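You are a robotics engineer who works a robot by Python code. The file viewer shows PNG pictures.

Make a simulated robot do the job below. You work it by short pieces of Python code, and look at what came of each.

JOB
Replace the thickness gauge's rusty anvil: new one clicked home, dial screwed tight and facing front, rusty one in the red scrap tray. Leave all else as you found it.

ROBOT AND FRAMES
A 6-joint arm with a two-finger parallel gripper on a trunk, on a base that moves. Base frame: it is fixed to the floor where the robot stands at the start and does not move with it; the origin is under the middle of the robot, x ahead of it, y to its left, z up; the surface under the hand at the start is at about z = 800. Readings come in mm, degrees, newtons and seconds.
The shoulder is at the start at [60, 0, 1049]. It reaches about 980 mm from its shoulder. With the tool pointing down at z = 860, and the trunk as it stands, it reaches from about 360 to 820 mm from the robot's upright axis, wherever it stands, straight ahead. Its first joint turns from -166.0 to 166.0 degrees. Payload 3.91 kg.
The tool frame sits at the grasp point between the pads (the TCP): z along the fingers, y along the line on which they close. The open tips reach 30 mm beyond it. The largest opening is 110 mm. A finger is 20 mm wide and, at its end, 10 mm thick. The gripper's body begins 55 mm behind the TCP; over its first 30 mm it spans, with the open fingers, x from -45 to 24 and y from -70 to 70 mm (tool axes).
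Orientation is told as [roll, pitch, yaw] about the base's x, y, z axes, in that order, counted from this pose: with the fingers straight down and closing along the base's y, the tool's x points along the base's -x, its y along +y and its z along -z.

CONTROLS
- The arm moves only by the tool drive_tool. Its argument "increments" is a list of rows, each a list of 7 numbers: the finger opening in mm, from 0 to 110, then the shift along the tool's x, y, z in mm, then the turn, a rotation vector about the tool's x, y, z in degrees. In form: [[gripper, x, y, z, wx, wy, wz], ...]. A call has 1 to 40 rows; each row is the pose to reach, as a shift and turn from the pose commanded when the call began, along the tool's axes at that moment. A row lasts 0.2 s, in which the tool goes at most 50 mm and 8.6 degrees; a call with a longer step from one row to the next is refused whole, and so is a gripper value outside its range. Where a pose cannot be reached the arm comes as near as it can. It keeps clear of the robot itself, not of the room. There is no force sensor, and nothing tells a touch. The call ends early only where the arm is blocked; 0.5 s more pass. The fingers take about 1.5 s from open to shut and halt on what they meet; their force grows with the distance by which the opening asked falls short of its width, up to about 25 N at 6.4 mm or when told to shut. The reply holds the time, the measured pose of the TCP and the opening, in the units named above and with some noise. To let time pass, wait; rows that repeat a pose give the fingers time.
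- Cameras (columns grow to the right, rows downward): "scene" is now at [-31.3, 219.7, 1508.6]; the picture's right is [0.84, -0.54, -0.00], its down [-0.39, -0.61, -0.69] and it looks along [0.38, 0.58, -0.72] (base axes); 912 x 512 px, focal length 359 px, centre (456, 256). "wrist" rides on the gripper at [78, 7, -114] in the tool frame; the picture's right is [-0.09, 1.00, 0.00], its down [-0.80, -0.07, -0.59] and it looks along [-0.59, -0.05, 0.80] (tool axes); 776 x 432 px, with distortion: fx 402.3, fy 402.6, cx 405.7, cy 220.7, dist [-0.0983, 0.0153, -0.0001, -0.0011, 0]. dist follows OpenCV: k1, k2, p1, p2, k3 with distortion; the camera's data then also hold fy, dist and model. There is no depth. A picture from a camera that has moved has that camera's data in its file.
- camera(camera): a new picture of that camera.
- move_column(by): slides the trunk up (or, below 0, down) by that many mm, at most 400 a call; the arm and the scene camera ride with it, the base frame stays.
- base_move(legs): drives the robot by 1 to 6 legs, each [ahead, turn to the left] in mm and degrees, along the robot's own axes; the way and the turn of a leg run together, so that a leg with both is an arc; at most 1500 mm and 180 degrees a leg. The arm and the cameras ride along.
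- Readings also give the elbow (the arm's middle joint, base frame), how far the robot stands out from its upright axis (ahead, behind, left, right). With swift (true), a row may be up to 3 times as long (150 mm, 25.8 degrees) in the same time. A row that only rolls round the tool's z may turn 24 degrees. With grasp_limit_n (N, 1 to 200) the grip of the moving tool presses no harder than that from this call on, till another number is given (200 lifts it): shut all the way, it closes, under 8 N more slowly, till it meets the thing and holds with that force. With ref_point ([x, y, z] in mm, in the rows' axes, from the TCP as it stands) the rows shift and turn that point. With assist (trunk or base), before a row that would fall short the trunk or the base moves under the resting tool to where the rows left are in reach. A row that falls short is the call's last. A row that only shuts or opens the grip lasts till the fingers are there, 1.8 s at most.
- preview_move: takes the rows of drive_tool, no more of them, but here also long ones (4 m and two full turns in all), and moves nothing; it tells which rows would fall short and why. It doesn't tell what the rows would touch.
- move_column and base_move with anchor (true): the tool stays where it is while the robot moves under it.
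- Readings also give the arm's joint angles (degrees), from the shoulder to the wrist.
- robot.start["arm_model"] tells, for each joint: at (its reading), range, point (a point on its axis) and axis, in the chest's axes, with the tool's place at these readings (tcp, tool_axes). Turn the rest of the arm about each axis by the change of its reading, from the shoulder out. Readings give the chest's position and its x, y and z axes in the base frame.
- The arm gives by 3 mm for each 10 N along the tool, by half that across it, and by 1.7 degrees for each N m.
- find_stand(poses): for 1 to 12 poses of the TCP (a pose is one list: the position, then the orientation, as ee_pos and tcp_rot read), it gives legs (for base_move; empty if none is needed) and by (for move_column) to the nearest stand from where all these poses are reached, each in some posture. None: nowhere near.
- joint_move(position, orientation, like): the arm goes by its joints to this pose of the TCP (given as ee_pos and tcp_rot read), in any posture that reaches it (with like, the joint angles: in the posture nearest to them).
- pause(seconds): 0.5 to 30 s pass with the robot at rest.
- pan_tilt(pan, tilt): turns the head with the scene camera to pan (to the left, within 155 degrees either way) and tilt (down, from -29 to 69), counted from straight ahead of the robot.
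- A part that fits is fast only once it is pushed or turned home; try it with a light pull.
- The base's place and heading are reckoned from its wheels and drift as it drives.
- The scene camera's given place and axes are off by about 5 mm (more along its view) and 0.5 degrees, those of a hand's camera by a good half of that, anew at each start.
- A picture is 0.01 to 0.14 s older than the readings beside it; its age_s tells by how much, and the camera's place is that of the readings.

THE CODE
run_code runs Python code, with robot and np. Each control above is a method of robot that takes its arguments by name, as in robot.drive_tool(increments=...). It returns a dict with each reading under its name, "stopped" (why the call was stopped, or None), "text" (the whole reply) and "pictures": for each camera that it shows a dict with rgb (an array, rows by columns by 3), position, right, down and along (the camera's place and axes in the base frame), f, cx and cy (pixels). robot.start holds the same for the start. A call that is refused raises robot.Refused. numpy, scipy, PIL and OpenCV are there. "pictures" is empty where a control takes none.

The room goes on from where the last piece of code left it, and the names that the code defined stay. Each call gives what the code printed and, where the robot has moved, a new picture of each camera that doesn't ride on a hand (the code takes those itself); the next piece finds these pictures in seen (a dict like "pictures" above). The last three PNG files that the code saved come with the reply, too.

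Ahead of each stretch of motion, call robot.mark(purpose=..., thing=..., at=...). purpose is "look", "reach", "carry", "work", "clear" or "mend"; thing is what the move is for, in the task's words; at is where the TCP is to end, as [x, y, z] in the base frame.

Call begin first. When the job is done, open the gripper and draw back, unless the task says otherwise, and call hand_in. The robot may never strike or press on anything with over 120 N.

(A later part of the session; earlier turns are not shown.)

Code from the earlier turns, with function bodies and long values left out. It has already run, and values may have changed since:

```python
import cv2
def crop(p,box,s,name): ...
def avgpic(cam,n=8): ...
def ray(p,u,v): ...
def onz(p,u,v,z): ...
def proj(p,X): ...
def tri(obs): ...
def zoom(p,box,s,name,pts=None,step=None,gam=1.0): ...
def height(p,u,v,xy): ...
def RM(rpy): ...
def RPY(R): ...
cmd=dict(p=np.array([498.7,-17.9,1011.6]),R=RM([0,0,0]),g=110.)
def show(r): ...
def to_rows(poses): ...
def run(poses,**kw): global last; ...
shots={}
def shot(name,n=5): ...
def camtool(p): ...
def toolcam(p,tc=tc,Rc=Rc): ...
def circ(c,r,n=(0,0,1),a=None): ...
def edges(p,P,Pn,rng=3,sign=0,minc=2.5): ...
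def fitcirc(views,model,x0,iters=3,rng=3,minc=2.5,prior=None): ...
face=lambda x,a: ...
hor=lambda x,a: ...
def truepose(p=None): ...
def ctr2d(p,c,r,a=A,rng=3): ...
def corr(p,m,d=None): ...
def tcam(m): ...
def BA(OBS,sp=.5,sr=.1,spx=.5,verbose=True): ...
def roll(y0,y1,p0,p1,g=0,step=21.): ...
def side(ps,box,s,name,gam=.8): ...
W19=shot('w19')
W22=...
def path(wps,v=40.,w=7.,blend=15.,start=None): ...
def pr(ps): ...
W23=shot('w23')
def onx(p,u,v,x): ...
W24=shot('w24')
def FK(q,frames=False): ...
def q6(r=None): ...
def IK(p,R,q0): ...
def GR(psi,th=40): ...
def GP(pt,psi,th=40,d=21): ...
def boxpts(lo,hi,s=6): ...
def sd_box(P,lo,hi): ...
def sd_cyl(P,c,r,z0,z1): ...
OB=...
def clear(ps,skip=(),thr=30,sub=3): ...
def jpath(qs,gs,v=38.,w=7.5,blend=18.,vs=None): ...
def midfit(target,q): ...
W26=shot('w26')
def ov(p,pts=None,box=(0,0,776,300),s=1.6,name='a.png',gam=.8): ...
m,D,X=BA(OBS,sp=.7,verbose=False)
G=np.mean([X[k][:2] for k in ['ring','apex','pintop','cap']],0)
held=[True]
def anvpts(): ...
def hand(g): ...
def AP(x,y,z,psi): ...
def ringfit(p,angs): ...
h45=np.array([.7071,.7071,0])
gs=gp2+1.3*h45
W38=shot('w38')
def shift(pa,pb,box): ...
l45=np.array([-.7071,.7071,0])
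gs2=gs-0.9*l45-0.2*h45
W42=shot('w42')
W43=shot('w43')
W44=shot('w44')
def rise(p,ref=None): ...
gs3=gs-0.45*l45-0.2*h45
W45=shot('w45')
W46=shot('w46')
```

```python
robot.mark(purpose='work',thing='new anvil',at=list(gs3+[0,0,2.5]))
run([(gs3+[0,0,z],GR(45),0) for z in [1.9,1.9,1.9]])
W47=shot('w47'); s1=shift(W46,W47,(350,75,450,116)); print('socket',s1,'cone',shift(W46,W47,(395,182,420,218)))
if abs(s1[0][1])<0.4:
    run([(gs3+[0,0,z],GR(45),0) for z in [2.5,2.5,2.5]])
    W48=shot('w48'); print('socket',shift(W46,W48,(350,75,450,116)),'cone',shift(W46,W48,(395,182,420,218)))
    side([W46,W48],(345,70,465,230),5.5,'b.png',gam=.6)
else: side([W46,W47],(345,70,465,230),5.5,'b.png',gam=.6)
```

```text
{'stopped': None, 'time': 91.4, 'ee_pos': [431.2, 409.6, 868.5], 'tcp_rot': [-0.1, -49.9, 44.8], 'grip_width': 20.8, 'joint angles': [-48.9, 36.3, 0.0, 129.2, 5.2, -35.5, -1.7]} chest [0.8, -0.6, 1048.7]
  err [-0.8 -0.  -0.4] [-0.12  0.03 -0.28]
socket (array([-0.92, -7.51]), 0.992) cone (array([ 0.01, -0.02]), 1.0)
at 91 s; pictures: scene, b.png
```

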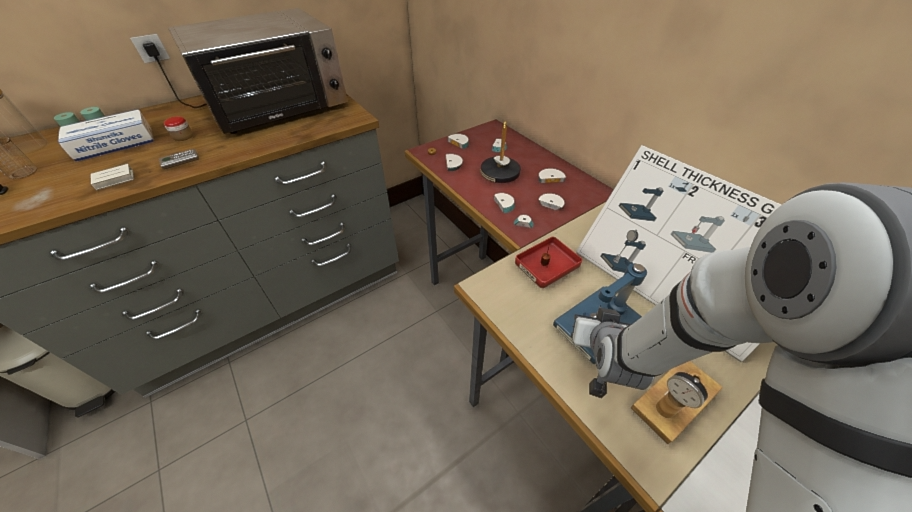

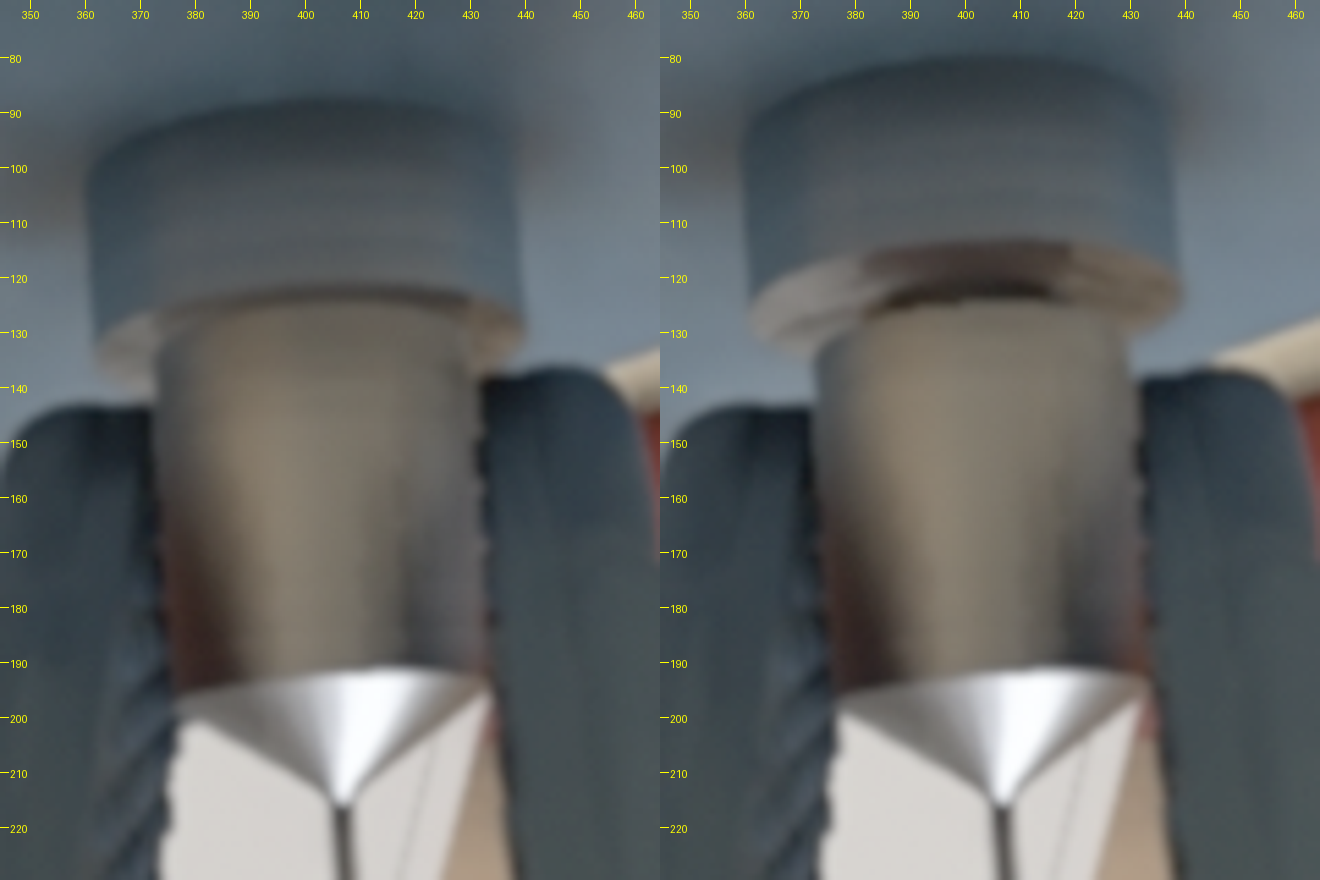

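```python
r47=rise(W47); print(r47)
z0=float(r47[0])-float(rise(W46)[0])+1.3; print(z0)
robot.mark(purpose='mend',thing='new anvil',at=list(gs3+[0,0,17]))
run([(gs3+[0,0,z],GR(45),0) for z in [z0-1.3,z0-.5,z0,z0,z0]])
W48=shot('w48'); print('socket',shift(W47,W48,(350,70,450,108)),'cone',shift(W47,W48,(395,182,420,218)),rise(W48))
```

```text
(np.float64(2.7), -0.28, 0.991)
4.04
{'stopped': None, 'time': 92.5, 'ee_pos': [433.1, 409.7, 869.6], 'tcp_rot': [0.0, -50.0, 44.8], 'grip_width': 20.8, 'joint angles': [-48.9, 36.0, 0.0, 129.2, 5.3, -35.3, -1.7]} chest [0.7, -0.7, 1048.6]
  err [ 1.1  0.1 -1.4] [ 0.   0.  -0.2]
socket (array([-0.21, -4.15]), 0.995) cone (array([ 0.04, -0.03]), 1.0) (np.float64(4.24), -0.27, 0.987)
at 93 s; pictures: scene
```

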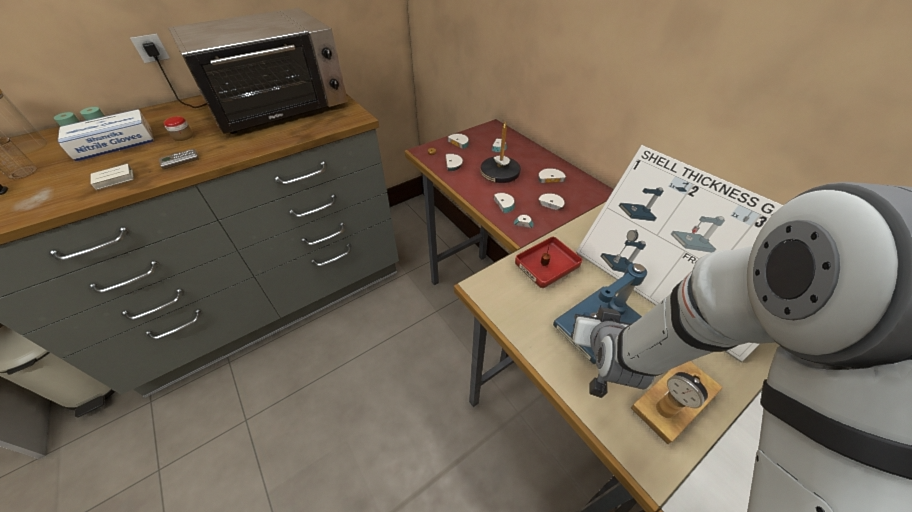

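```python
robot.mark(purpose='mend',thing='new anvil',at=list(gs3+[0,0,14]))
run([(gs3+[0,0,z],GR(45),0) for z in [7,11,13.5,14]])
W49=shot('w49'); print(rise(W49))
robot.mark(purpose='work',thing='new anvil',at=list(gs3))
run([(gs3+[0,0,z],GR(45),0) for z in [12,8,4,1,-2.5,-5.5,-7.5,-8,-8, -5.5,-3,-1.2,0,0.6,0.9,0.9,0.9]])
W50=shot('w50'); print('socket',shift(W46,W50,(350,75,450,116)),'cone',shift(W46,W50,(395,182,420,218)),rise(W50),rise(W46))
side([W46,W50],(345,70,465,230),5.5,'b.png',gam=.6)
```

```text
{'stopped': None, 'time': 93.5, 'ee_pos': [433.1, 409.6, 880.8], 'tcp_rot': [0.0, -50.0, 44.8], 'grip_width': 20.8, 'joint angles': [-48.8, 34.5, 0.0, 129.3, 5.4, -33.9, -1.9]} chest [0.8, -0.7, 1048.6]
  err [ 1.1 -0.  -0.2] [ 0.   0.  -0.2]
(np.float64(14.12), -0.57, 0.95)
{'stopped': None, 'time': 97.0, 'ee_pos': [431.2, 409.0, 864.3], 'tcp_rot': [0.0, -50.3, 44.8], 'grip_width': 20.8, 'joint angles': [-48.9, 36.7, 0.0, 129.3, 5.3, -36.4, -1.6]} chest [0.8, -0.6, 1048.6]
  err [-0.8 -0.6 -3.6] [ 0.21 -0.21 -0.2 ]
socket (array([-0.05, -0.01]), 0.997) cone (array([0.03, 0.24]), 0.999) (np.float64(-0.04), -0.12, 0.997) (np.float64(-0.04), -0.07, 0.997)
at 97 s; pictures: scene, b.png
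```

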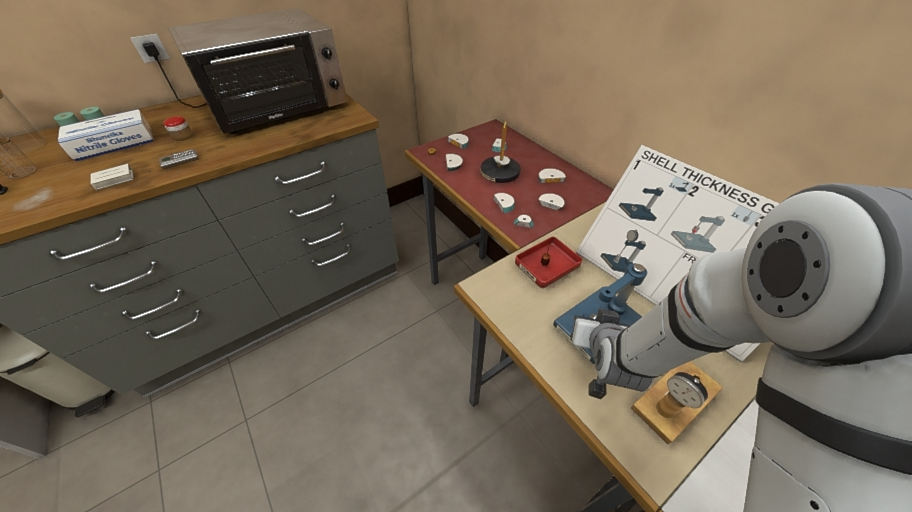

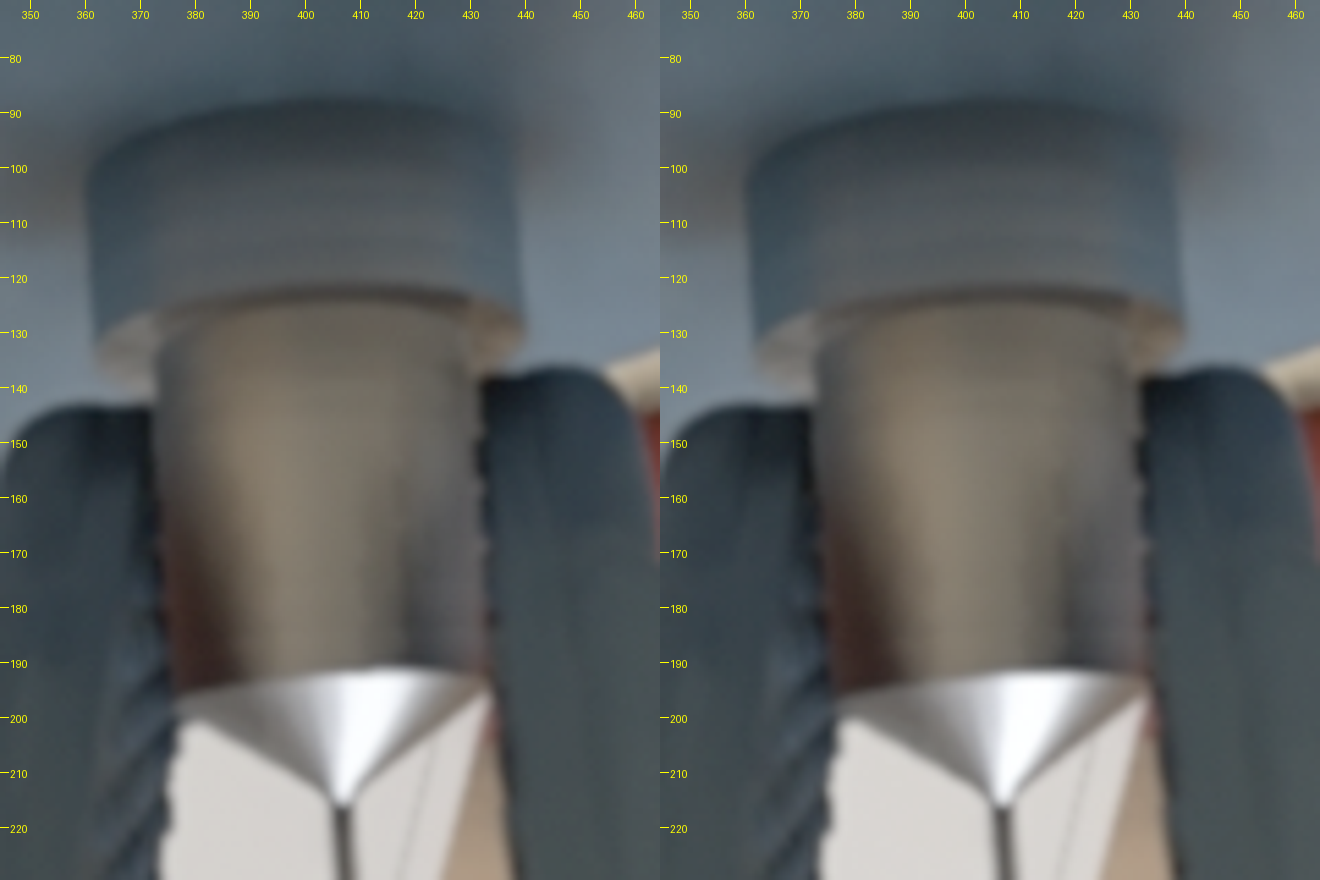

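```python
held[0]=False
OB['anv']=lambda P:np.minimum(sd_cyl(P,G,11,820,865),sd_cyl(P,G,1,818,904))
pe=gs3+[0,0,-0.8]; pb=pe-55*GR(45)[:,2]
robot.mark(purpose='clear',thing='new anvil',at=list(pb))
run([(pe,GR(45),0),(pe,GR(45),44)]+path([(pb,GR(45),46)],v=28,start=(pe,GR(45),44)))
W51=shot('w51'); side([W26,W51],(345,35,465,240),5,'b.png',gam=.7)
qd=IK(cmd['p'],cmd['R'],q6())
qb=IK(np.array([430.5,222.7,975]),RM([0,0,181]),np.array([-31,17,120,0,43,-150.]))
qb2=IK(np.array([430.5,226,1004]),RM([0,0,178]),qb)
mid=(qb*.45+qd*.55); mid[3]=0; m1=(qb*.78+qd*.22); m1[3]=0
q1_=midfit(np.array([420,275,1008.]),m1); qc=midfit(np.array([398,325,985.]),mid)
ps,Q=jpath([qd,qc,q1_,qb2,qb],[46,58,68,74,74],vs=[30,38,38,22],w=7.8,blend=20)
for (p,R,g),q_ in zip(ps,Q): print(p.round(),RPY(R).round(),round(g),q_.round())
clear(ps)
print(robot.preview_move(increments=to_rows(ps))['text'])
```

```text
{'stopped': None, 'time': 99.6, 'ee_pos': [402.9, 379.5, 900.6], 'tcp_rot': [0.0, -50.3, 44.8], 'grip_width': 45.4, 'joint angles': [-49.4, 28.9, 0.0, 136.8, 6.0, -36.1, -1.9]} chest [0.7, -0.7, 1048.6]
  err [ 0.7 -0.3 -1. ] [ 0.21 -0.21 -0.2 ]
[402. 379. 903.] [ -1. -50.  47.] 46 [-49.  28. 137.   6. -35.  -3.]
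[403. 376. 910.] [ -8. -48.  56.] 47 [-49.  27. 137.   5. -32.  -9.]
[404. 372. 918.] [-14. -45.  65.] 49 [-48.  25. 136.   4. -28. -16.]
[404. 368. 927.] [-20. -41.  74.] 50 [-48.  23. 136.   4. -24. -23.]
[404. 362. 936.] [-24. -37.  82.] 51 [-47.  21. 136.   3. -20. -30.]
[403. 357. 945.] [-28. -33.  89.] 52 [-46.  19. 136.   3. -17. -38.]
[403. 350. 954.] [-30. -28.  96.] 54 [-46.  17. 136.   2. -13. -45.]
[402. 343. 963.] [-32. -23. 102.] 55 [-45.  15. 135.   1.  -9. -52.]
[400. 336. 972.] [-33. -18. 108.] 56 [-45.  13. 135.   1.  -5. -59.]
[399. 328. 981.] [-33. -14. 114.] 58 [-44.  11. 135.   0.  -1. -66.]
[401. 320. 986.] [-32.  -9. 119.] 59 [-43.  10. 134.   0.   3. -74.]
[406. 313. 989.] [-30.  -4. 125.] 61 [-42.  10. 133.   0.   7. -82.]
[410. 305. 992.] [-28.  -0. 131.] 62 [-41.  10. 131.   0.  11. -89.]
[413. 297. 996.] [-25.   3. 137.] 64 [-40.  10. 130.   0.  15. -97.]
[ 416.  288. 1000.] [-22.   6. 143.] 66 [ -39.    9.  128.    0.   20. -105.]
[ 419.  280. 1005.] [-18.   8. 150.] 67 [ -38.    9.  127.    0.   24. -113.]
[ 422.  269. 1006.] [-14.   8. 156.] 69 [ -37.   10.  125.    0.   29. -121.]
[ 425.  258. 1004.] [ -9.   7. 163.] 70 [ -35.   11.  123.    0.   34. -128.]
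[ 428.  245. 1003.] [ -5.   5. 169.] 72 [ -34.   12.  121.    0.   40. -135.]
[ 430.  233. 1003.] [ -2.   2. 175.] 73 [ -32.   13.  119.    0.   45. -142.]
[431. 226. 994.] [ -0.   0. 179.] 74 [ -31.   15.  119.    0.   46. -147.]
[431. 223. 978.] [  -0.   -0. -179.] 74 [ -31.   16.  120.    0.   44. -150.]
[431. 223. 975.] [  -0.    0. -179.] 74 [ -31.   16.  120.    0.   44. -150.]
{('finger', 'dial'): (6.6, 23)}
every row is in reach
at 100 s; pictures: scene, b.png
```

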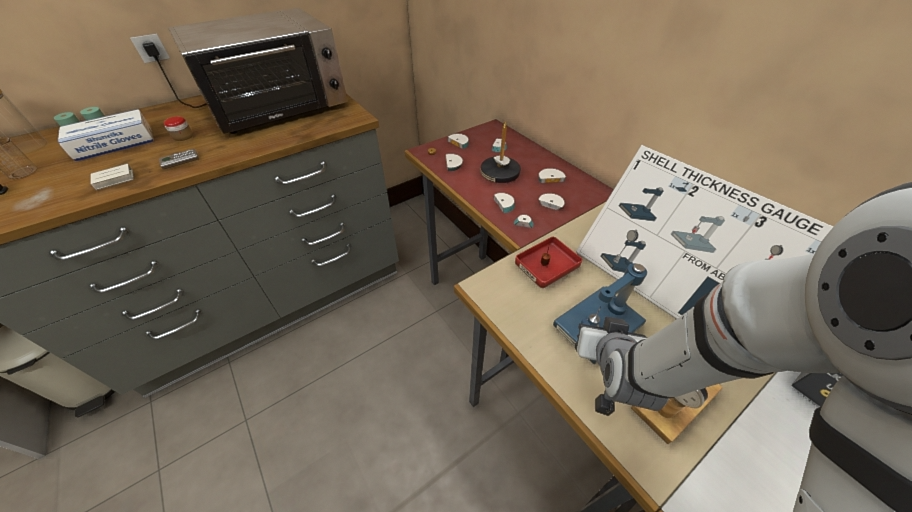

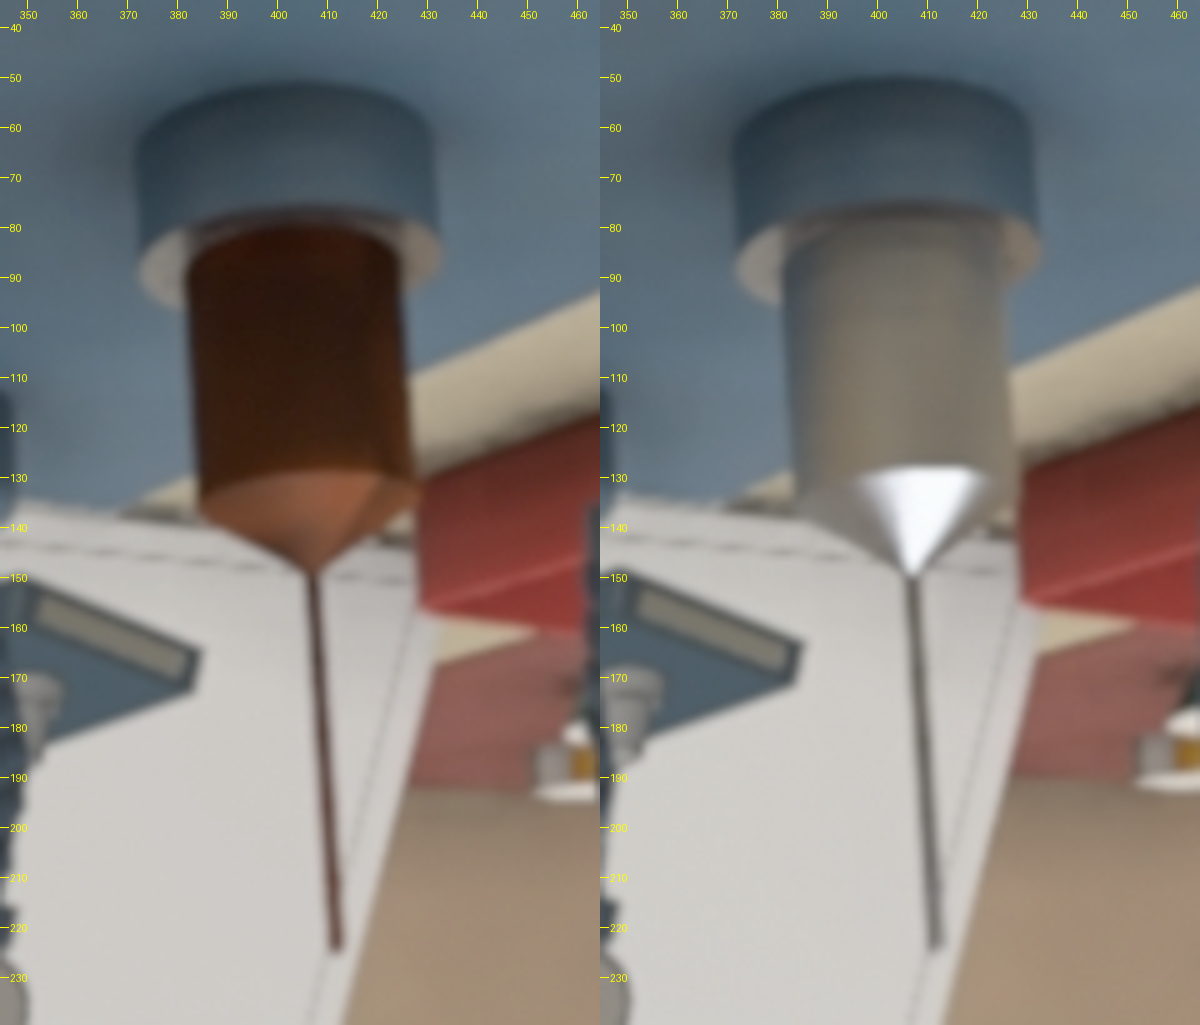

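```python
qe=IK(np.array([430.2,222.7,914.5]),RM([0,0,181]),qb); qb3=IK(np.array([430.2,222.7,945]),RM([0,0,181]),qb)
ps,Q=jpath([qd,qc,q1_,qb2,qb,qb3,qe],[46,58,68,74,74,74,70],vs=[30,38,38,22,24,20],w=7.8,blend=20)
clear(ps); print(len(ps))
robot.mark(purpose='reach',thing='dial',at=[430.2,222.7,914.5])
run(ps)
W52=shot('w52'); t,R=truepose(W52); print(t.round(2),RPY(R).round(2))
side([W24,W52],(310,40,500,280),3.6,'a.png',gam=.6)
print('label',shift(W24,W52,(355,20,440,70)),'dial',shift(W24,W52,(350,195,460,265)))
```

```text
{('finger', 'dial'): (4.5, 25), ('finger', 'holder'): (22.4, 25), ('body', 'dial'): (25.5, 25)}
25
{'stopped': None, 'time': 104.8, 'ee_pos': [432.0, 221.7, 911.3], 'tcp_rot': [0.0, 0.1, -179.1], 'grip_width': 70.3, 'joint angles': [-30.9, 23.2, 0.0, 122.5, 0.0, 34.2, -150.2]} chest [0.7, -0.7, 1048.6]
  err [ 1.8 -1.  -3.2] [ 0.  -0.1 -0.1]
[430.83 223.79 914.83] [-1.000e-02  1.000e-01 -1.789e+02]
label (array([0.17, 3.55]), 0.994) dial (array([-1.67,  8.49]), 0.796)
at 105 s; pictures: scene, a.png
```

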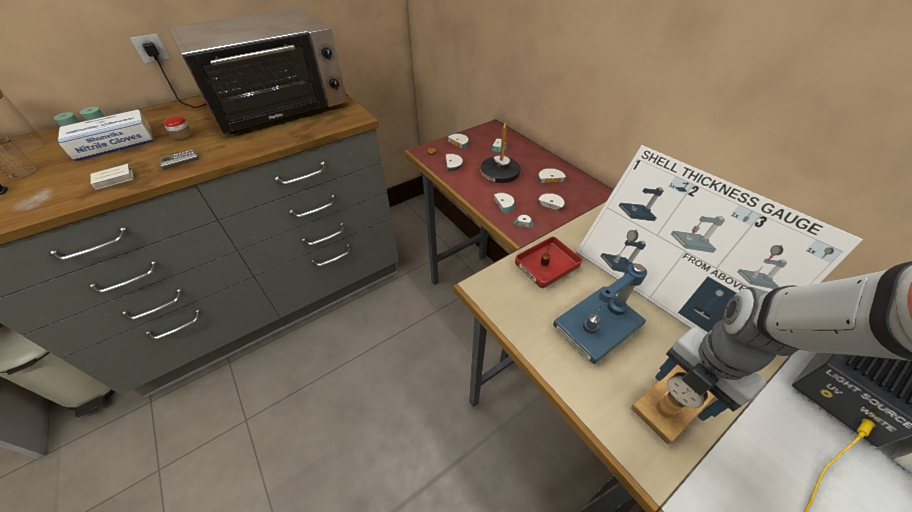

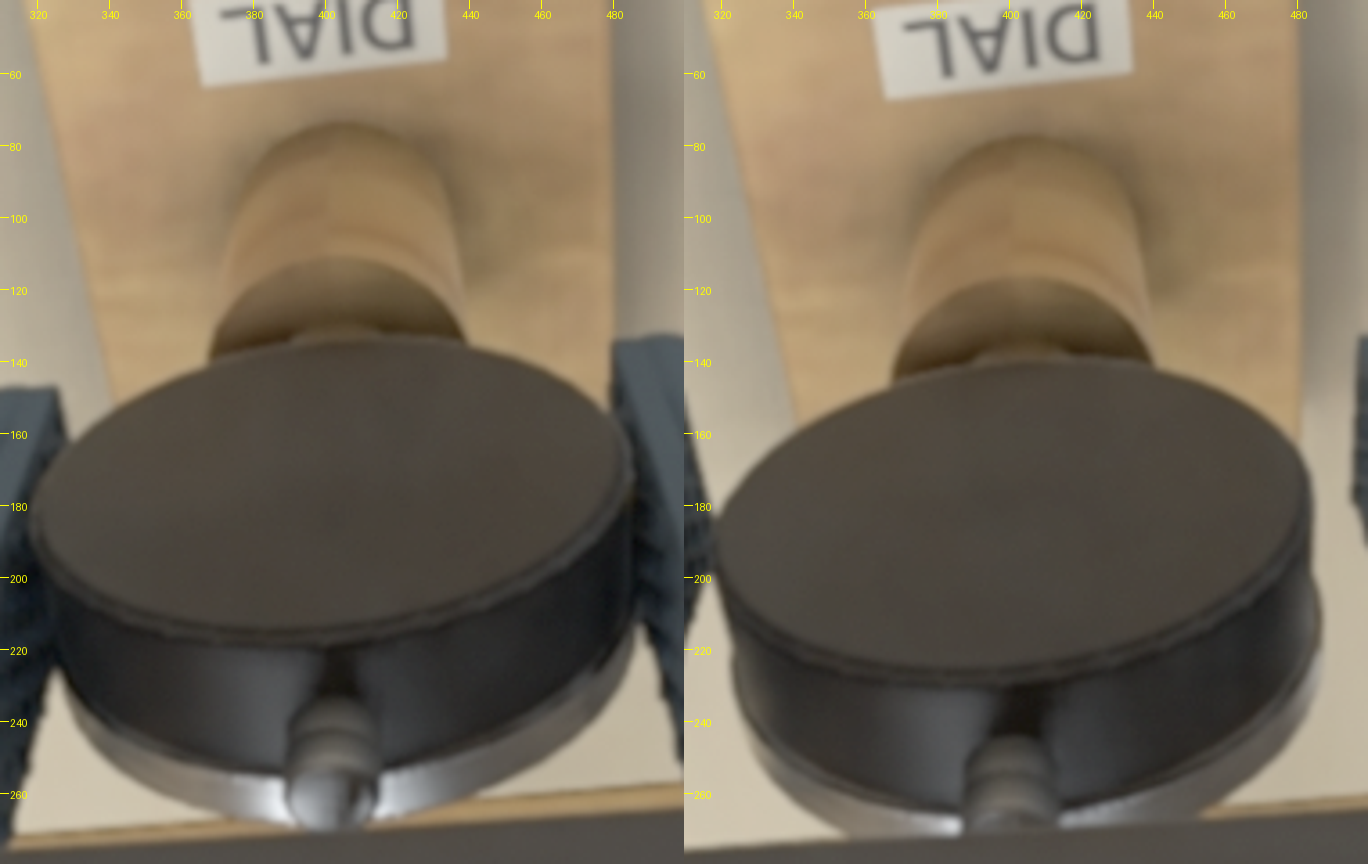

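```python
pg=np.array([429.0,222.8,916.8])
robot.mark(purpose='reach',thing='dial',at=list(pg))
run([(pg,RM([0,0,181]),64),(pg,RM([0,0,181]),0)])
W53=shot('w53'); t,R=truepose(W53); print(t.round(2),RPY(R).round(2))
side([W24,W53],(310,40,500,280),3.6,'a.png',gam=.6)
print('label',shift(W24,W53,(355,20,440,70)),'dial',shift(W24,W53,(350,195,460,262)))
```

```text
{'stopped': None, 'time': 106.0, 'ee_pos': [429.2, 221.2, 915.2], 'tcp_rot': [0.0, 0.1, -179.1], 'grip_width': 57.3, 'joint angles': [-31.1, 22.8, 0.0, 122.7, 0.0, 34.4, -149.9]} chest [0.7, -0.7, 1048.6]
  err [ 0.2 -1.6 -1.6] [ 0.  -0.1 -0.1]
[429.04 223.22 916.03] [-4.0000e-02  1.0000e-01 -1.7896e+02]
label (array([ 1.07, -2.83]), 0.996) dial (array([-0.8 ,  0.17]), 0.992)
at 106 s; pictures: scene, a.png
```

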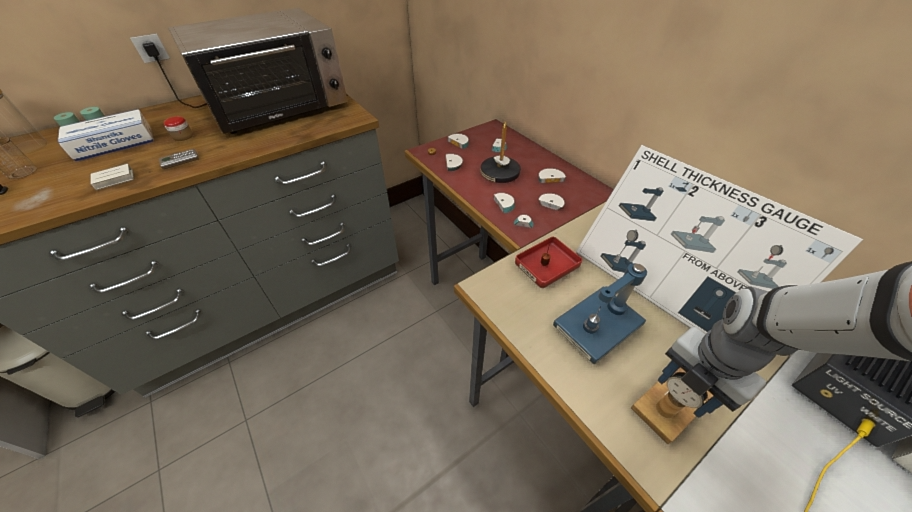

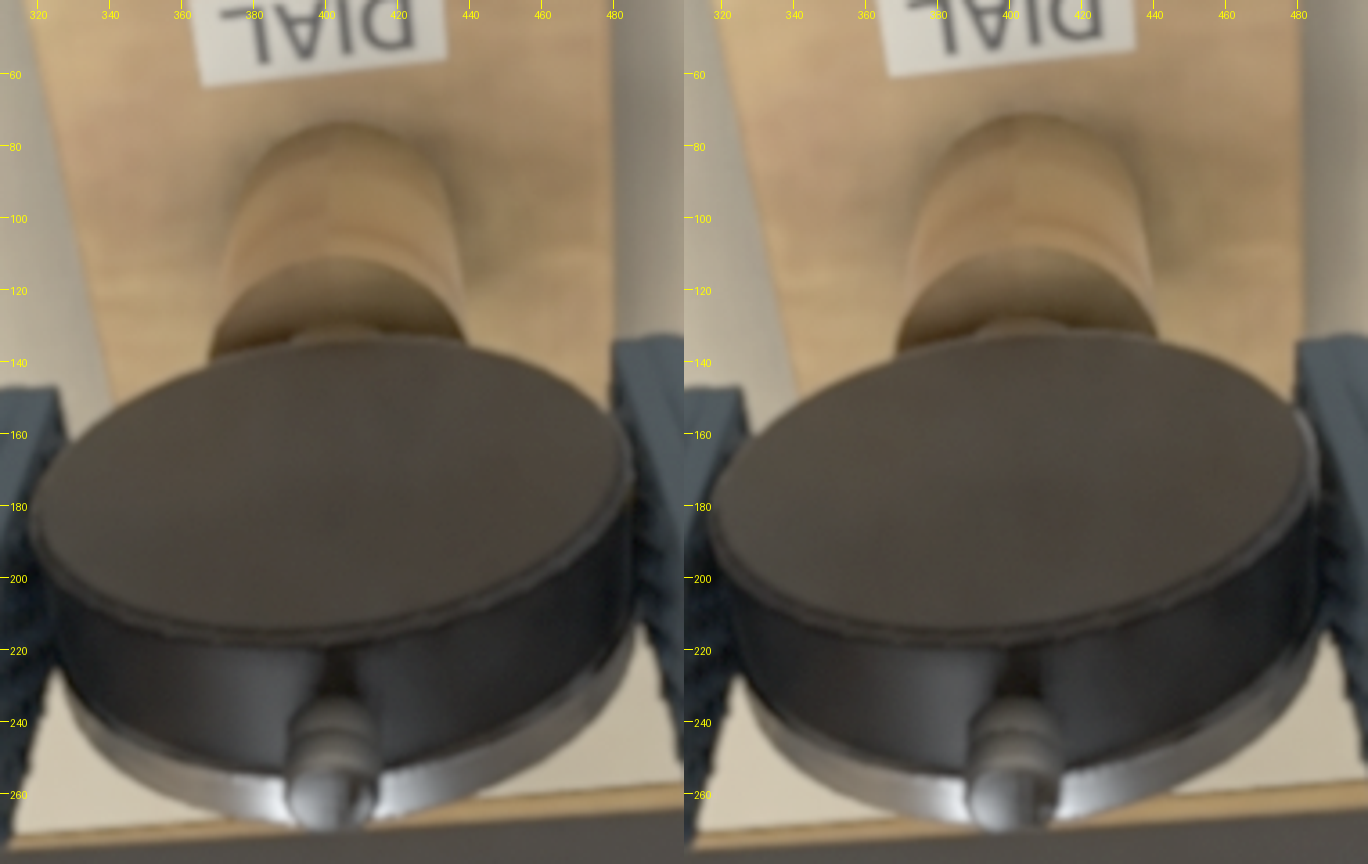

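```python
ps=path([((429.4,222.8,985),RM([0,0,181]),0,18),((434,300,1062),RM([0,0,195]),0,36),((441,400,1072),RM([0,0,210]),0,36),((442.2,419.8,1066),RM([0,0,212]),0,22),((442.2,419.8,1053),RM([0,0,212]),0,14)])
pr(ps); print(robot.preview_move(increments=to_rows(ps))['text'])
robot.mark(purpose='carry',thing='dial',at=[442.2,419.8,1000])
run(ps)
W54=shot('w54'); t,R=truepose(W54); print(t.round(2),RPY(R).round(2))
ov(W54); side([W23,W54],(365,55,445,150),8,'b.png',gam=.6)
S54=avgpic('scene',8); zoom(S54,(580,250,650,335),10,'c.png')
```

```text
[429.  222.8 921.1] [   0.    0. -179.] 0.0
[429.1 222.8 937. ] [   0.    0. -179.] 0.0
[429.2 222.8 953.6] [   0.    0. -179.] 0.0
[429.3 222.8 970.2] [   0.    0. -179.] 0.0
[429.7 227.7 988.2] [   0.     0.  -178.1] 0.0
[ 431.   249.4 1011.5] [   0.     0.  -174.2] 0.0
[ 432.4  272.8 1034.9] [   0.     0.  -169.9] 0.0
[ 433.8  297.  1056.6] [   0.     0.  -165.6] 0.0
[ 436.   328.6 1064.9] [   0.     0.  -160.7] 0.0
[ 438.3  361.6 1068.2] [   0.     0.  -155.8] 0.0
[ 440.5  393.5 1070.7] [   0.    0. -151.] 0.0
[ 441.9  414.8 1066.6] [   0.     0.  -148.5] 0.0
[ 442.2  419.8 1056.3] [   0.    0. -148.] 0.0
[ 442.2  419.8 1053. ] [   0.    0. -148.] 0
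every row is in reach
{'stopped': None, 'time': 109.2, 'ee_pos': [443.1, 420.5, 1051.6], 'tcp_rot': [0.0, 0.0, -148.0], 'grip_width': 57.3, 'joint angles': [-47.7, 27.6, 0.0, 88.4, 0.0, 63.9, -164.3]} chest [0.8, -0.6, 1048.6]
  err [ 0.9  0.7 -1.4] [0. 0. 0.]
[ 443.07  420.88 1053.17] [ 7.0000e-02  6.0000e-02 -1.4797e+02]
at 109 s; pictures: scene, a.png, b.png, c.png
```

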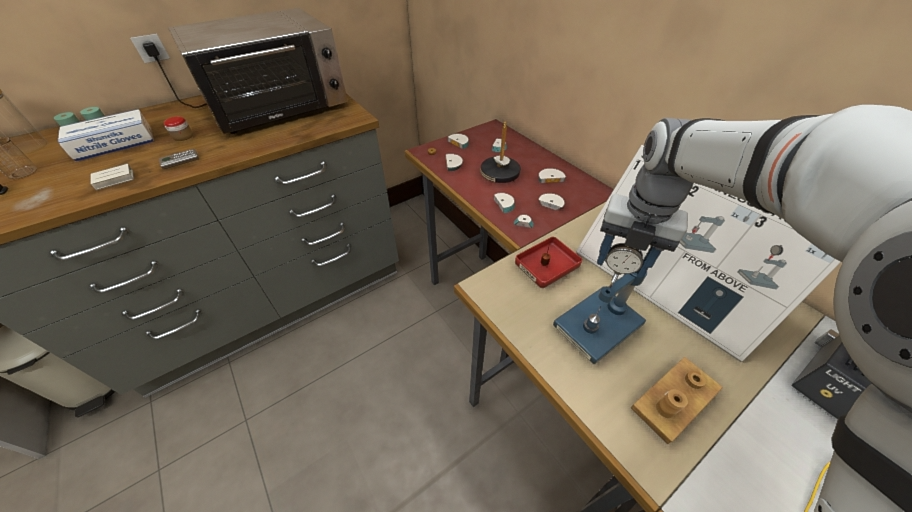

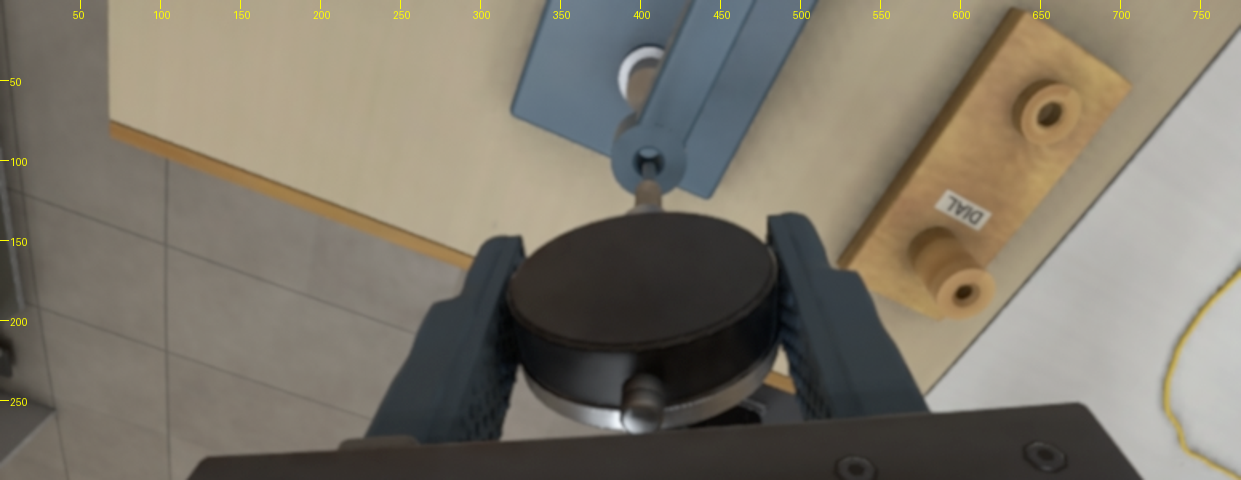

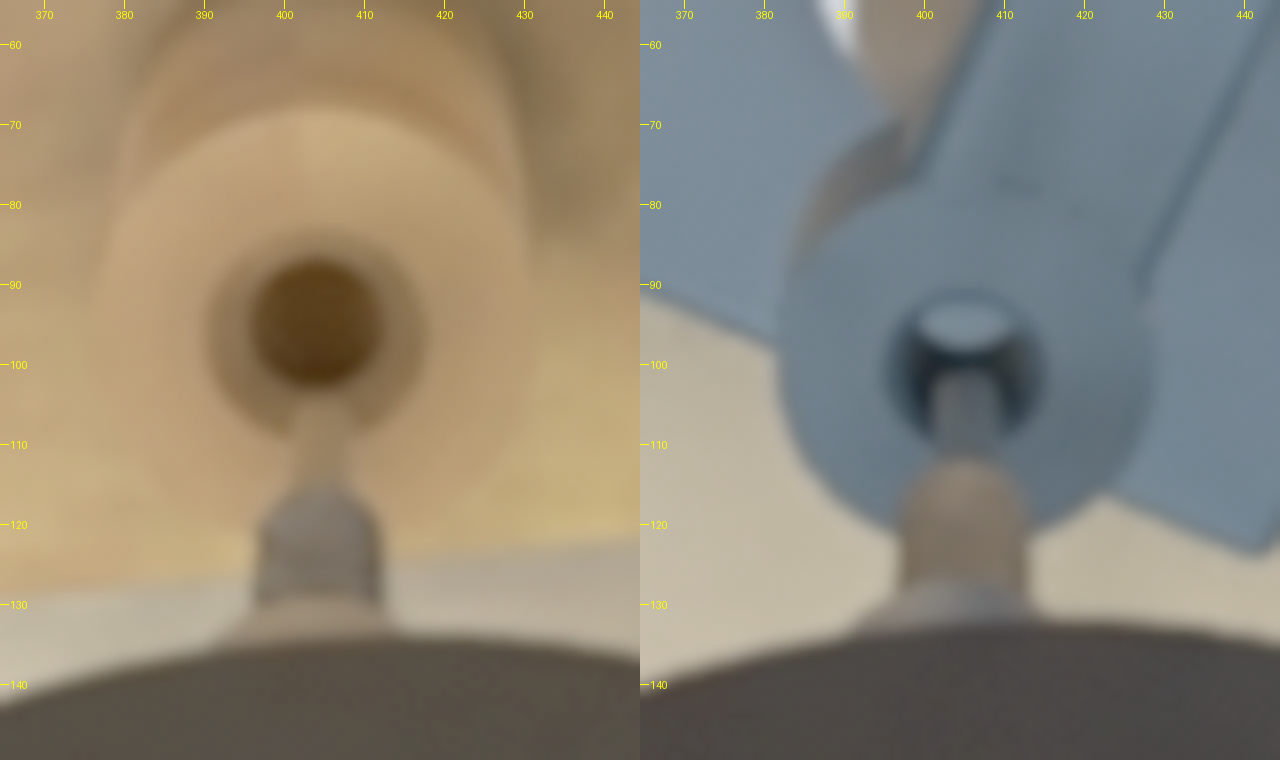

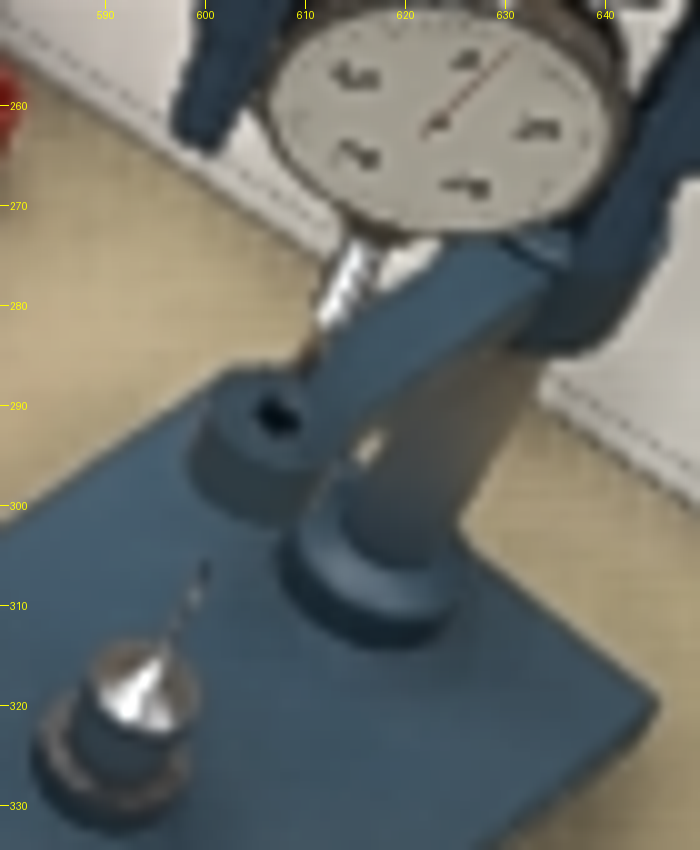

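```python
q=tcam(m)
for zt in [96,97.5,99]: print(onz(q,405.1,100.8,zt).round(2))
C54=corr(W54,m)
xb,rms,_=fitcirc([(C54,np.arange(60,300,4))],lambda x,a:circ([x[0],x[1],955.5],x[2],(0,0,1),a),[443.1,420.5,13],rng=4); print('boss',xb.round(2),rms, R.T@(np.r_[xb[:2],955.5]-t))
print('pin/boss heights', height(corr(W23,m,D['w23']),41.8,130,G))
for n,(u,v,z) in dict(tip=(405.2,104,88.5),stem=(404.9,119.4,68.3)).items(): print(n,onz(q,u,v,z).round(2))
for n,(u,v,z) in dict(tip0=(404.7,107.8,88.5),stem0=(404.4,123,68.3)).items(): print(n,onz(q,u,v,z).round(2))
for k in ['w19','w20','w21','w22']:
    p=shots[k]; print(k,p['cmdp'],p['tcp'])
```

```text
[ 0.92  0.19 96.  ]
[ 0.38  0.13 97.5 ]
[-1.6e-01  7.0e-02  9.9e+01]
boss [443.6  420.85  12.75] 0.40358963991090574 [ 0.32219495  0.17993859 97.67335704]
pin/boss heights [443.  420.5 904.1]
tip [ 1.93  0.38 88.5 ]
stem [ 1.9   0.34 68.3 ]
tip0 [-7.00e-02 -6.00e-02  8.85e+01]
stem0 [ 1.30e-01 -6.00e-02  6.83e+01]
w19 [ 442.5  419.7 1000. ] [442.6 420.1 999.1]
w20 [ 442.4  420.  1004.5] [442.5 420.3 999.4]
w21 [ 442.4  420.  1004.8] [442.3 420.3 999.7]
w22 [ 442.4  420.  1005. ] [ 442.   420.1 1005.4]
at 109 s; pictures: none, as the robot has not moved
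```

```python
Rk=RM([0,0,212]); c0=cmd['p'].copy()
e=c0+Rk@np.array([-1.4,-0.2,0]); a=c0+Rk@np.array([-0.2,0.1,0])
print(e,a)
robot.mark(purpose='carry',thing='dial',at=[a[0],a[1],999])
ps=path([((e[0],e[1],1042),Rk,0,12),((e[0],e[1],1019),Rk,0,9),((a[0],a[1],1008),RM([0,0,196]),0,6),((a[0],a[1],1003.5),RM([0,0,185]),0,5)],blend=12)
pr(ps)
run(ps)
W55=shot('w55'); t,R=truepose(W55); print(t.round(2),RPY(R).round(2))
side([W22,W55],(310,35,500,280),3.6,'a.png',gam=.6)
print('dial',shift(W54,W55,(350,195,460,262)))
```

```text
[ 440.90674881  419.22772265 1053.        ] [ 442.08338231  419.60921134 1053.        ]
[ 441.7  419.6 1048.7] [   0.    0. -148.] 0.0
[ 440.9  419.2 1038.7] [   0.    0. -148.] 0.0
[ 440.9  419.2 1030.2] [   0.    0. -148.] 0.0
[ 440.9  419.2 1021.7] [   0.     0.  -148.1] 0.0
[ 441.3  419.3 1015.8] [   0.     0.  -152.7] 0.0
[ 441.7  419.5 1011.2] [   0.     0.  -159.3] 0.0
[ 442.1  419.6 1007.3] [   0.     0.  -165.9] 0.0
[ 442.1  419.6 1004.5] [   0.     0.  -172.5] 0.0
[ 442.1  419.6 1003.5] [   0.    0. -175.] 0
{'stopped': None, 'time': 111.5, 'ee_pos': [443.0, 420.3, 1002.2], 'tcp_rot': [0.0, -0.2, -175.0], 'grip_width': 57.3, 'joint angles': [-47.6, 30.5, 0.0, 92.0, 0.2, 57.6, -137.4]} chest [0.8, -0.6, 1048.6]
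  err [ 0.9  0.7 -1.3] [-0.02  0.2   0.  ]
[ 443.47  421.54 1002.85] [ 3.0000e-02 -7.0000e-02 -1.7512e+02]
dial (array([-0.43, -1.72]), 0.76)
at 111 s; pictures: scene, a.png
```

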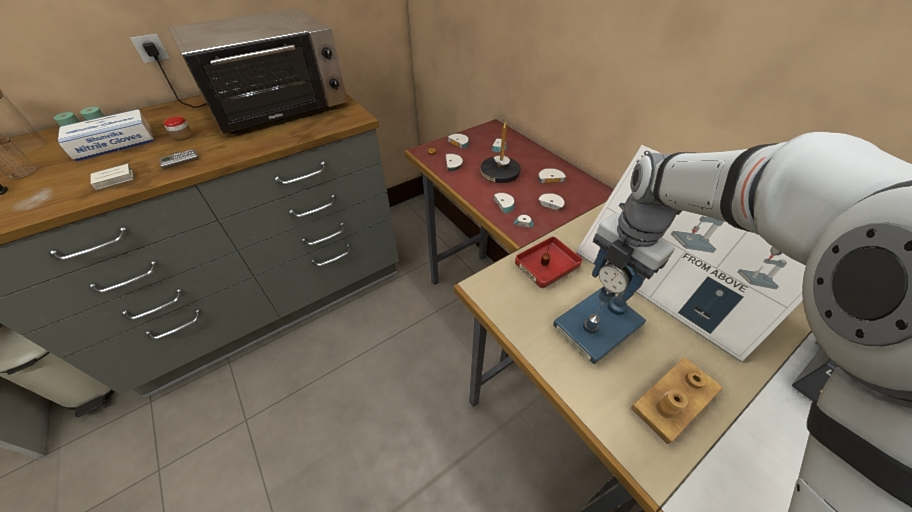

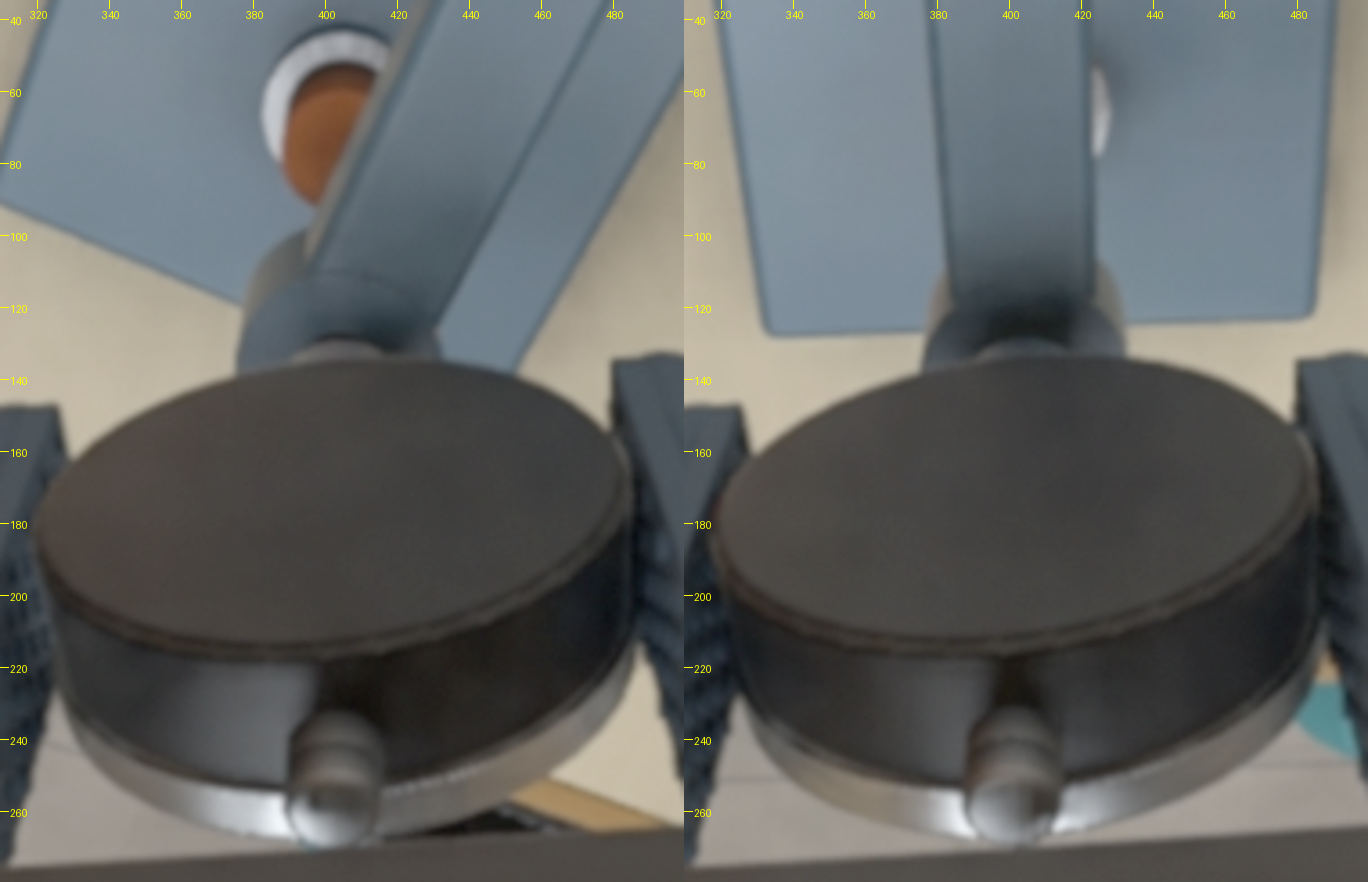

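```python
AXc=np.array([442.1,419.7])
robot.mark(purpose='work',thing='dial',at=[442.1,419.7,998])
run([((*AXc,z),RM([0,0,185]),0) for z in [1001.5,999.5,998.6]])
W56=shot('w56'); t,R=truepose(W56); print(t.round(2),RPY(R).round(2))
run(roll(185,-58,cmd['p'],(*AXc,997.9),step=20))
W57=shot('w57'); t,R=truepose(W57); print(t.round(2),RPY(R).round(2))
side([W19,W57],(365,35,445,175),6,'b.png')
print('boss',shift(W19,W57,(375,104,435,126)),'dial',shift(W19,W57,(350,195,460,262)))
```

```text
{'stopped': None, 'time': 112.2, 'ee_pos': [441.8, 420.1, 998.9], 'tcp_rot': [0.0, -0.2, -175.0], 'grip_width': 57.3, 'joint angles': [-47.6, 30.8, 0.0, 92.1, 0.2, 57.3, -137.5]} chest [-0.6, 1.1, 1048.9]
  err [-0.3  0.4  0.3] [-0.02  0.2   0.  ]
[ 442.52  422.19 1000.3 ] [-3.0000e-02 -2.4000e-01 -1.7495e+02]
{'stopped': None, 'time': 115.4, 'ee_pos': [442.1, 419.0, 997.4], 'tcp_rot': [0.0, 0.0, -58.0], 'grip_width': 57.2, 'joint angles': [-47.6, 30.7, 0.0, 92.3, 0.0, 57.0, 105.5]} chest [-0.1, 1.3, 1048.9]
  err [ 0.  -0.7 -0.5] [0. 0. 0.]
[442.69 420.19 999.81] [ 1.600e-01  2.000e-02 -5.798e+01]
boss (array([-0.29, -1.26]), 0.995) dial (array([ 0.04, -0.24]), 0.996)
at 115 s; pictures: scene, b.png
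```

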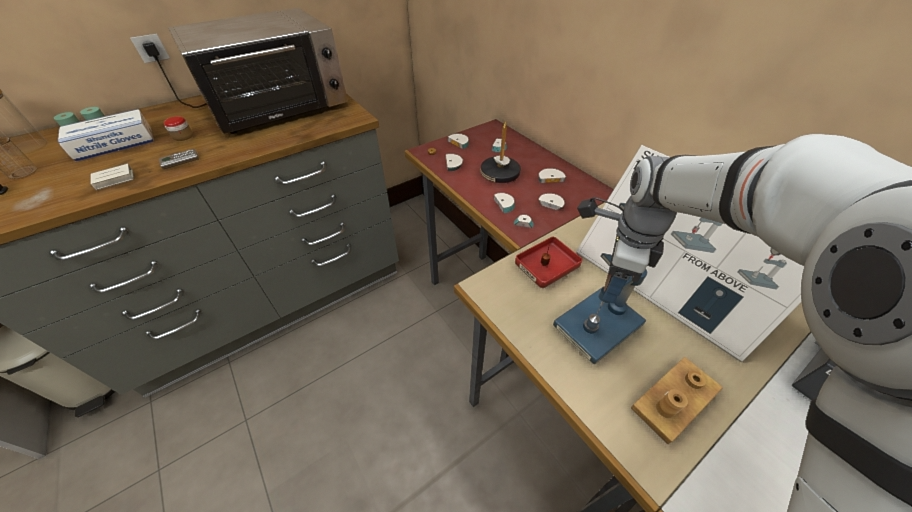

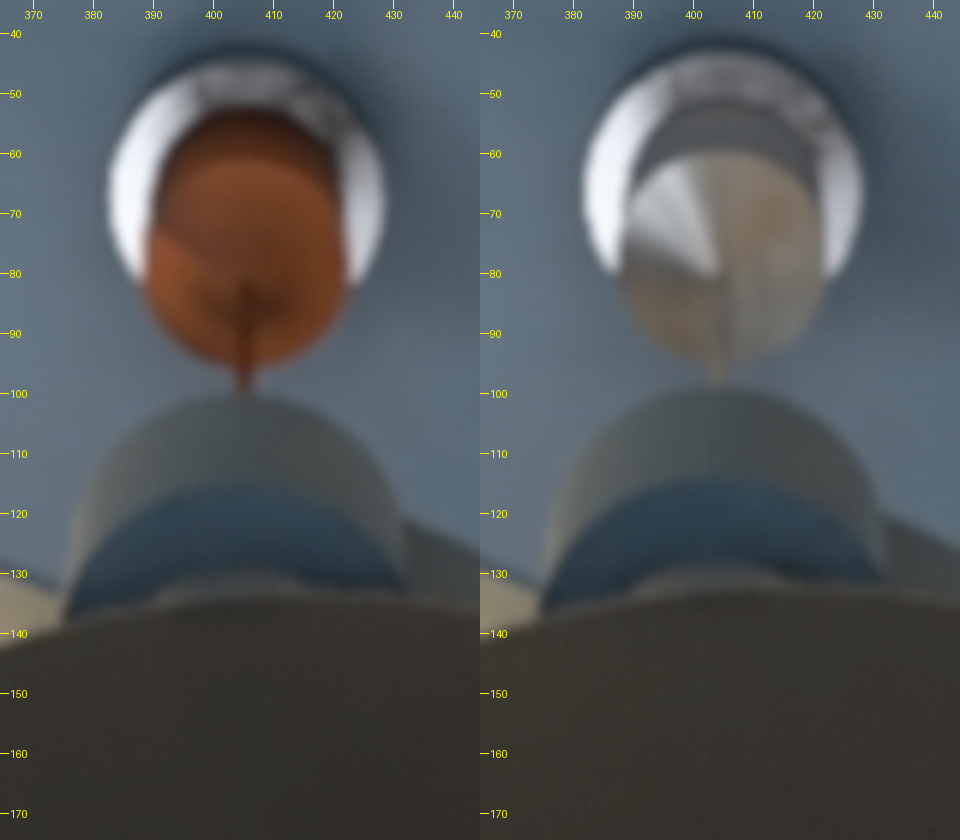

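```python
robot.mark(purpose='work',thing='dial',at=[442.1,419.7,1001.5])
run(roll(-58,-118,cmd['p'],(*AXc,1001.8),step=20)+[((*AXc,1001.8),RM([0,0,-118]),0)])
W58=shot('w58'); t,R=truepose(W58); print(t.round(2),RPY(R).round(2))
side([W57,W58],(365,35,445,175),6,'b.png')
```

```text
{'stopped': None, 'time': 116.6, 'ee_pos': [443.0, 419.8, 997.2], 'tcp_rot': [0.0, 0.1, -118.1], 'grip_width': 57.2, 'joint angles': [-47.6, 30.6, 0.0, 92.5, 0.0, 56.9, 165.7]} chest [1.4, -0.0, 1049.2]
  err [ 0.9  0.1 -4.6] [ 0.09 -0.05 -0.1 ]
[ 441.59  420.77 1000.43] [ 5.0000e-02 -6.0000e-02 -1.1802e+02]
at 117 s; pictures: scene, b.png
```

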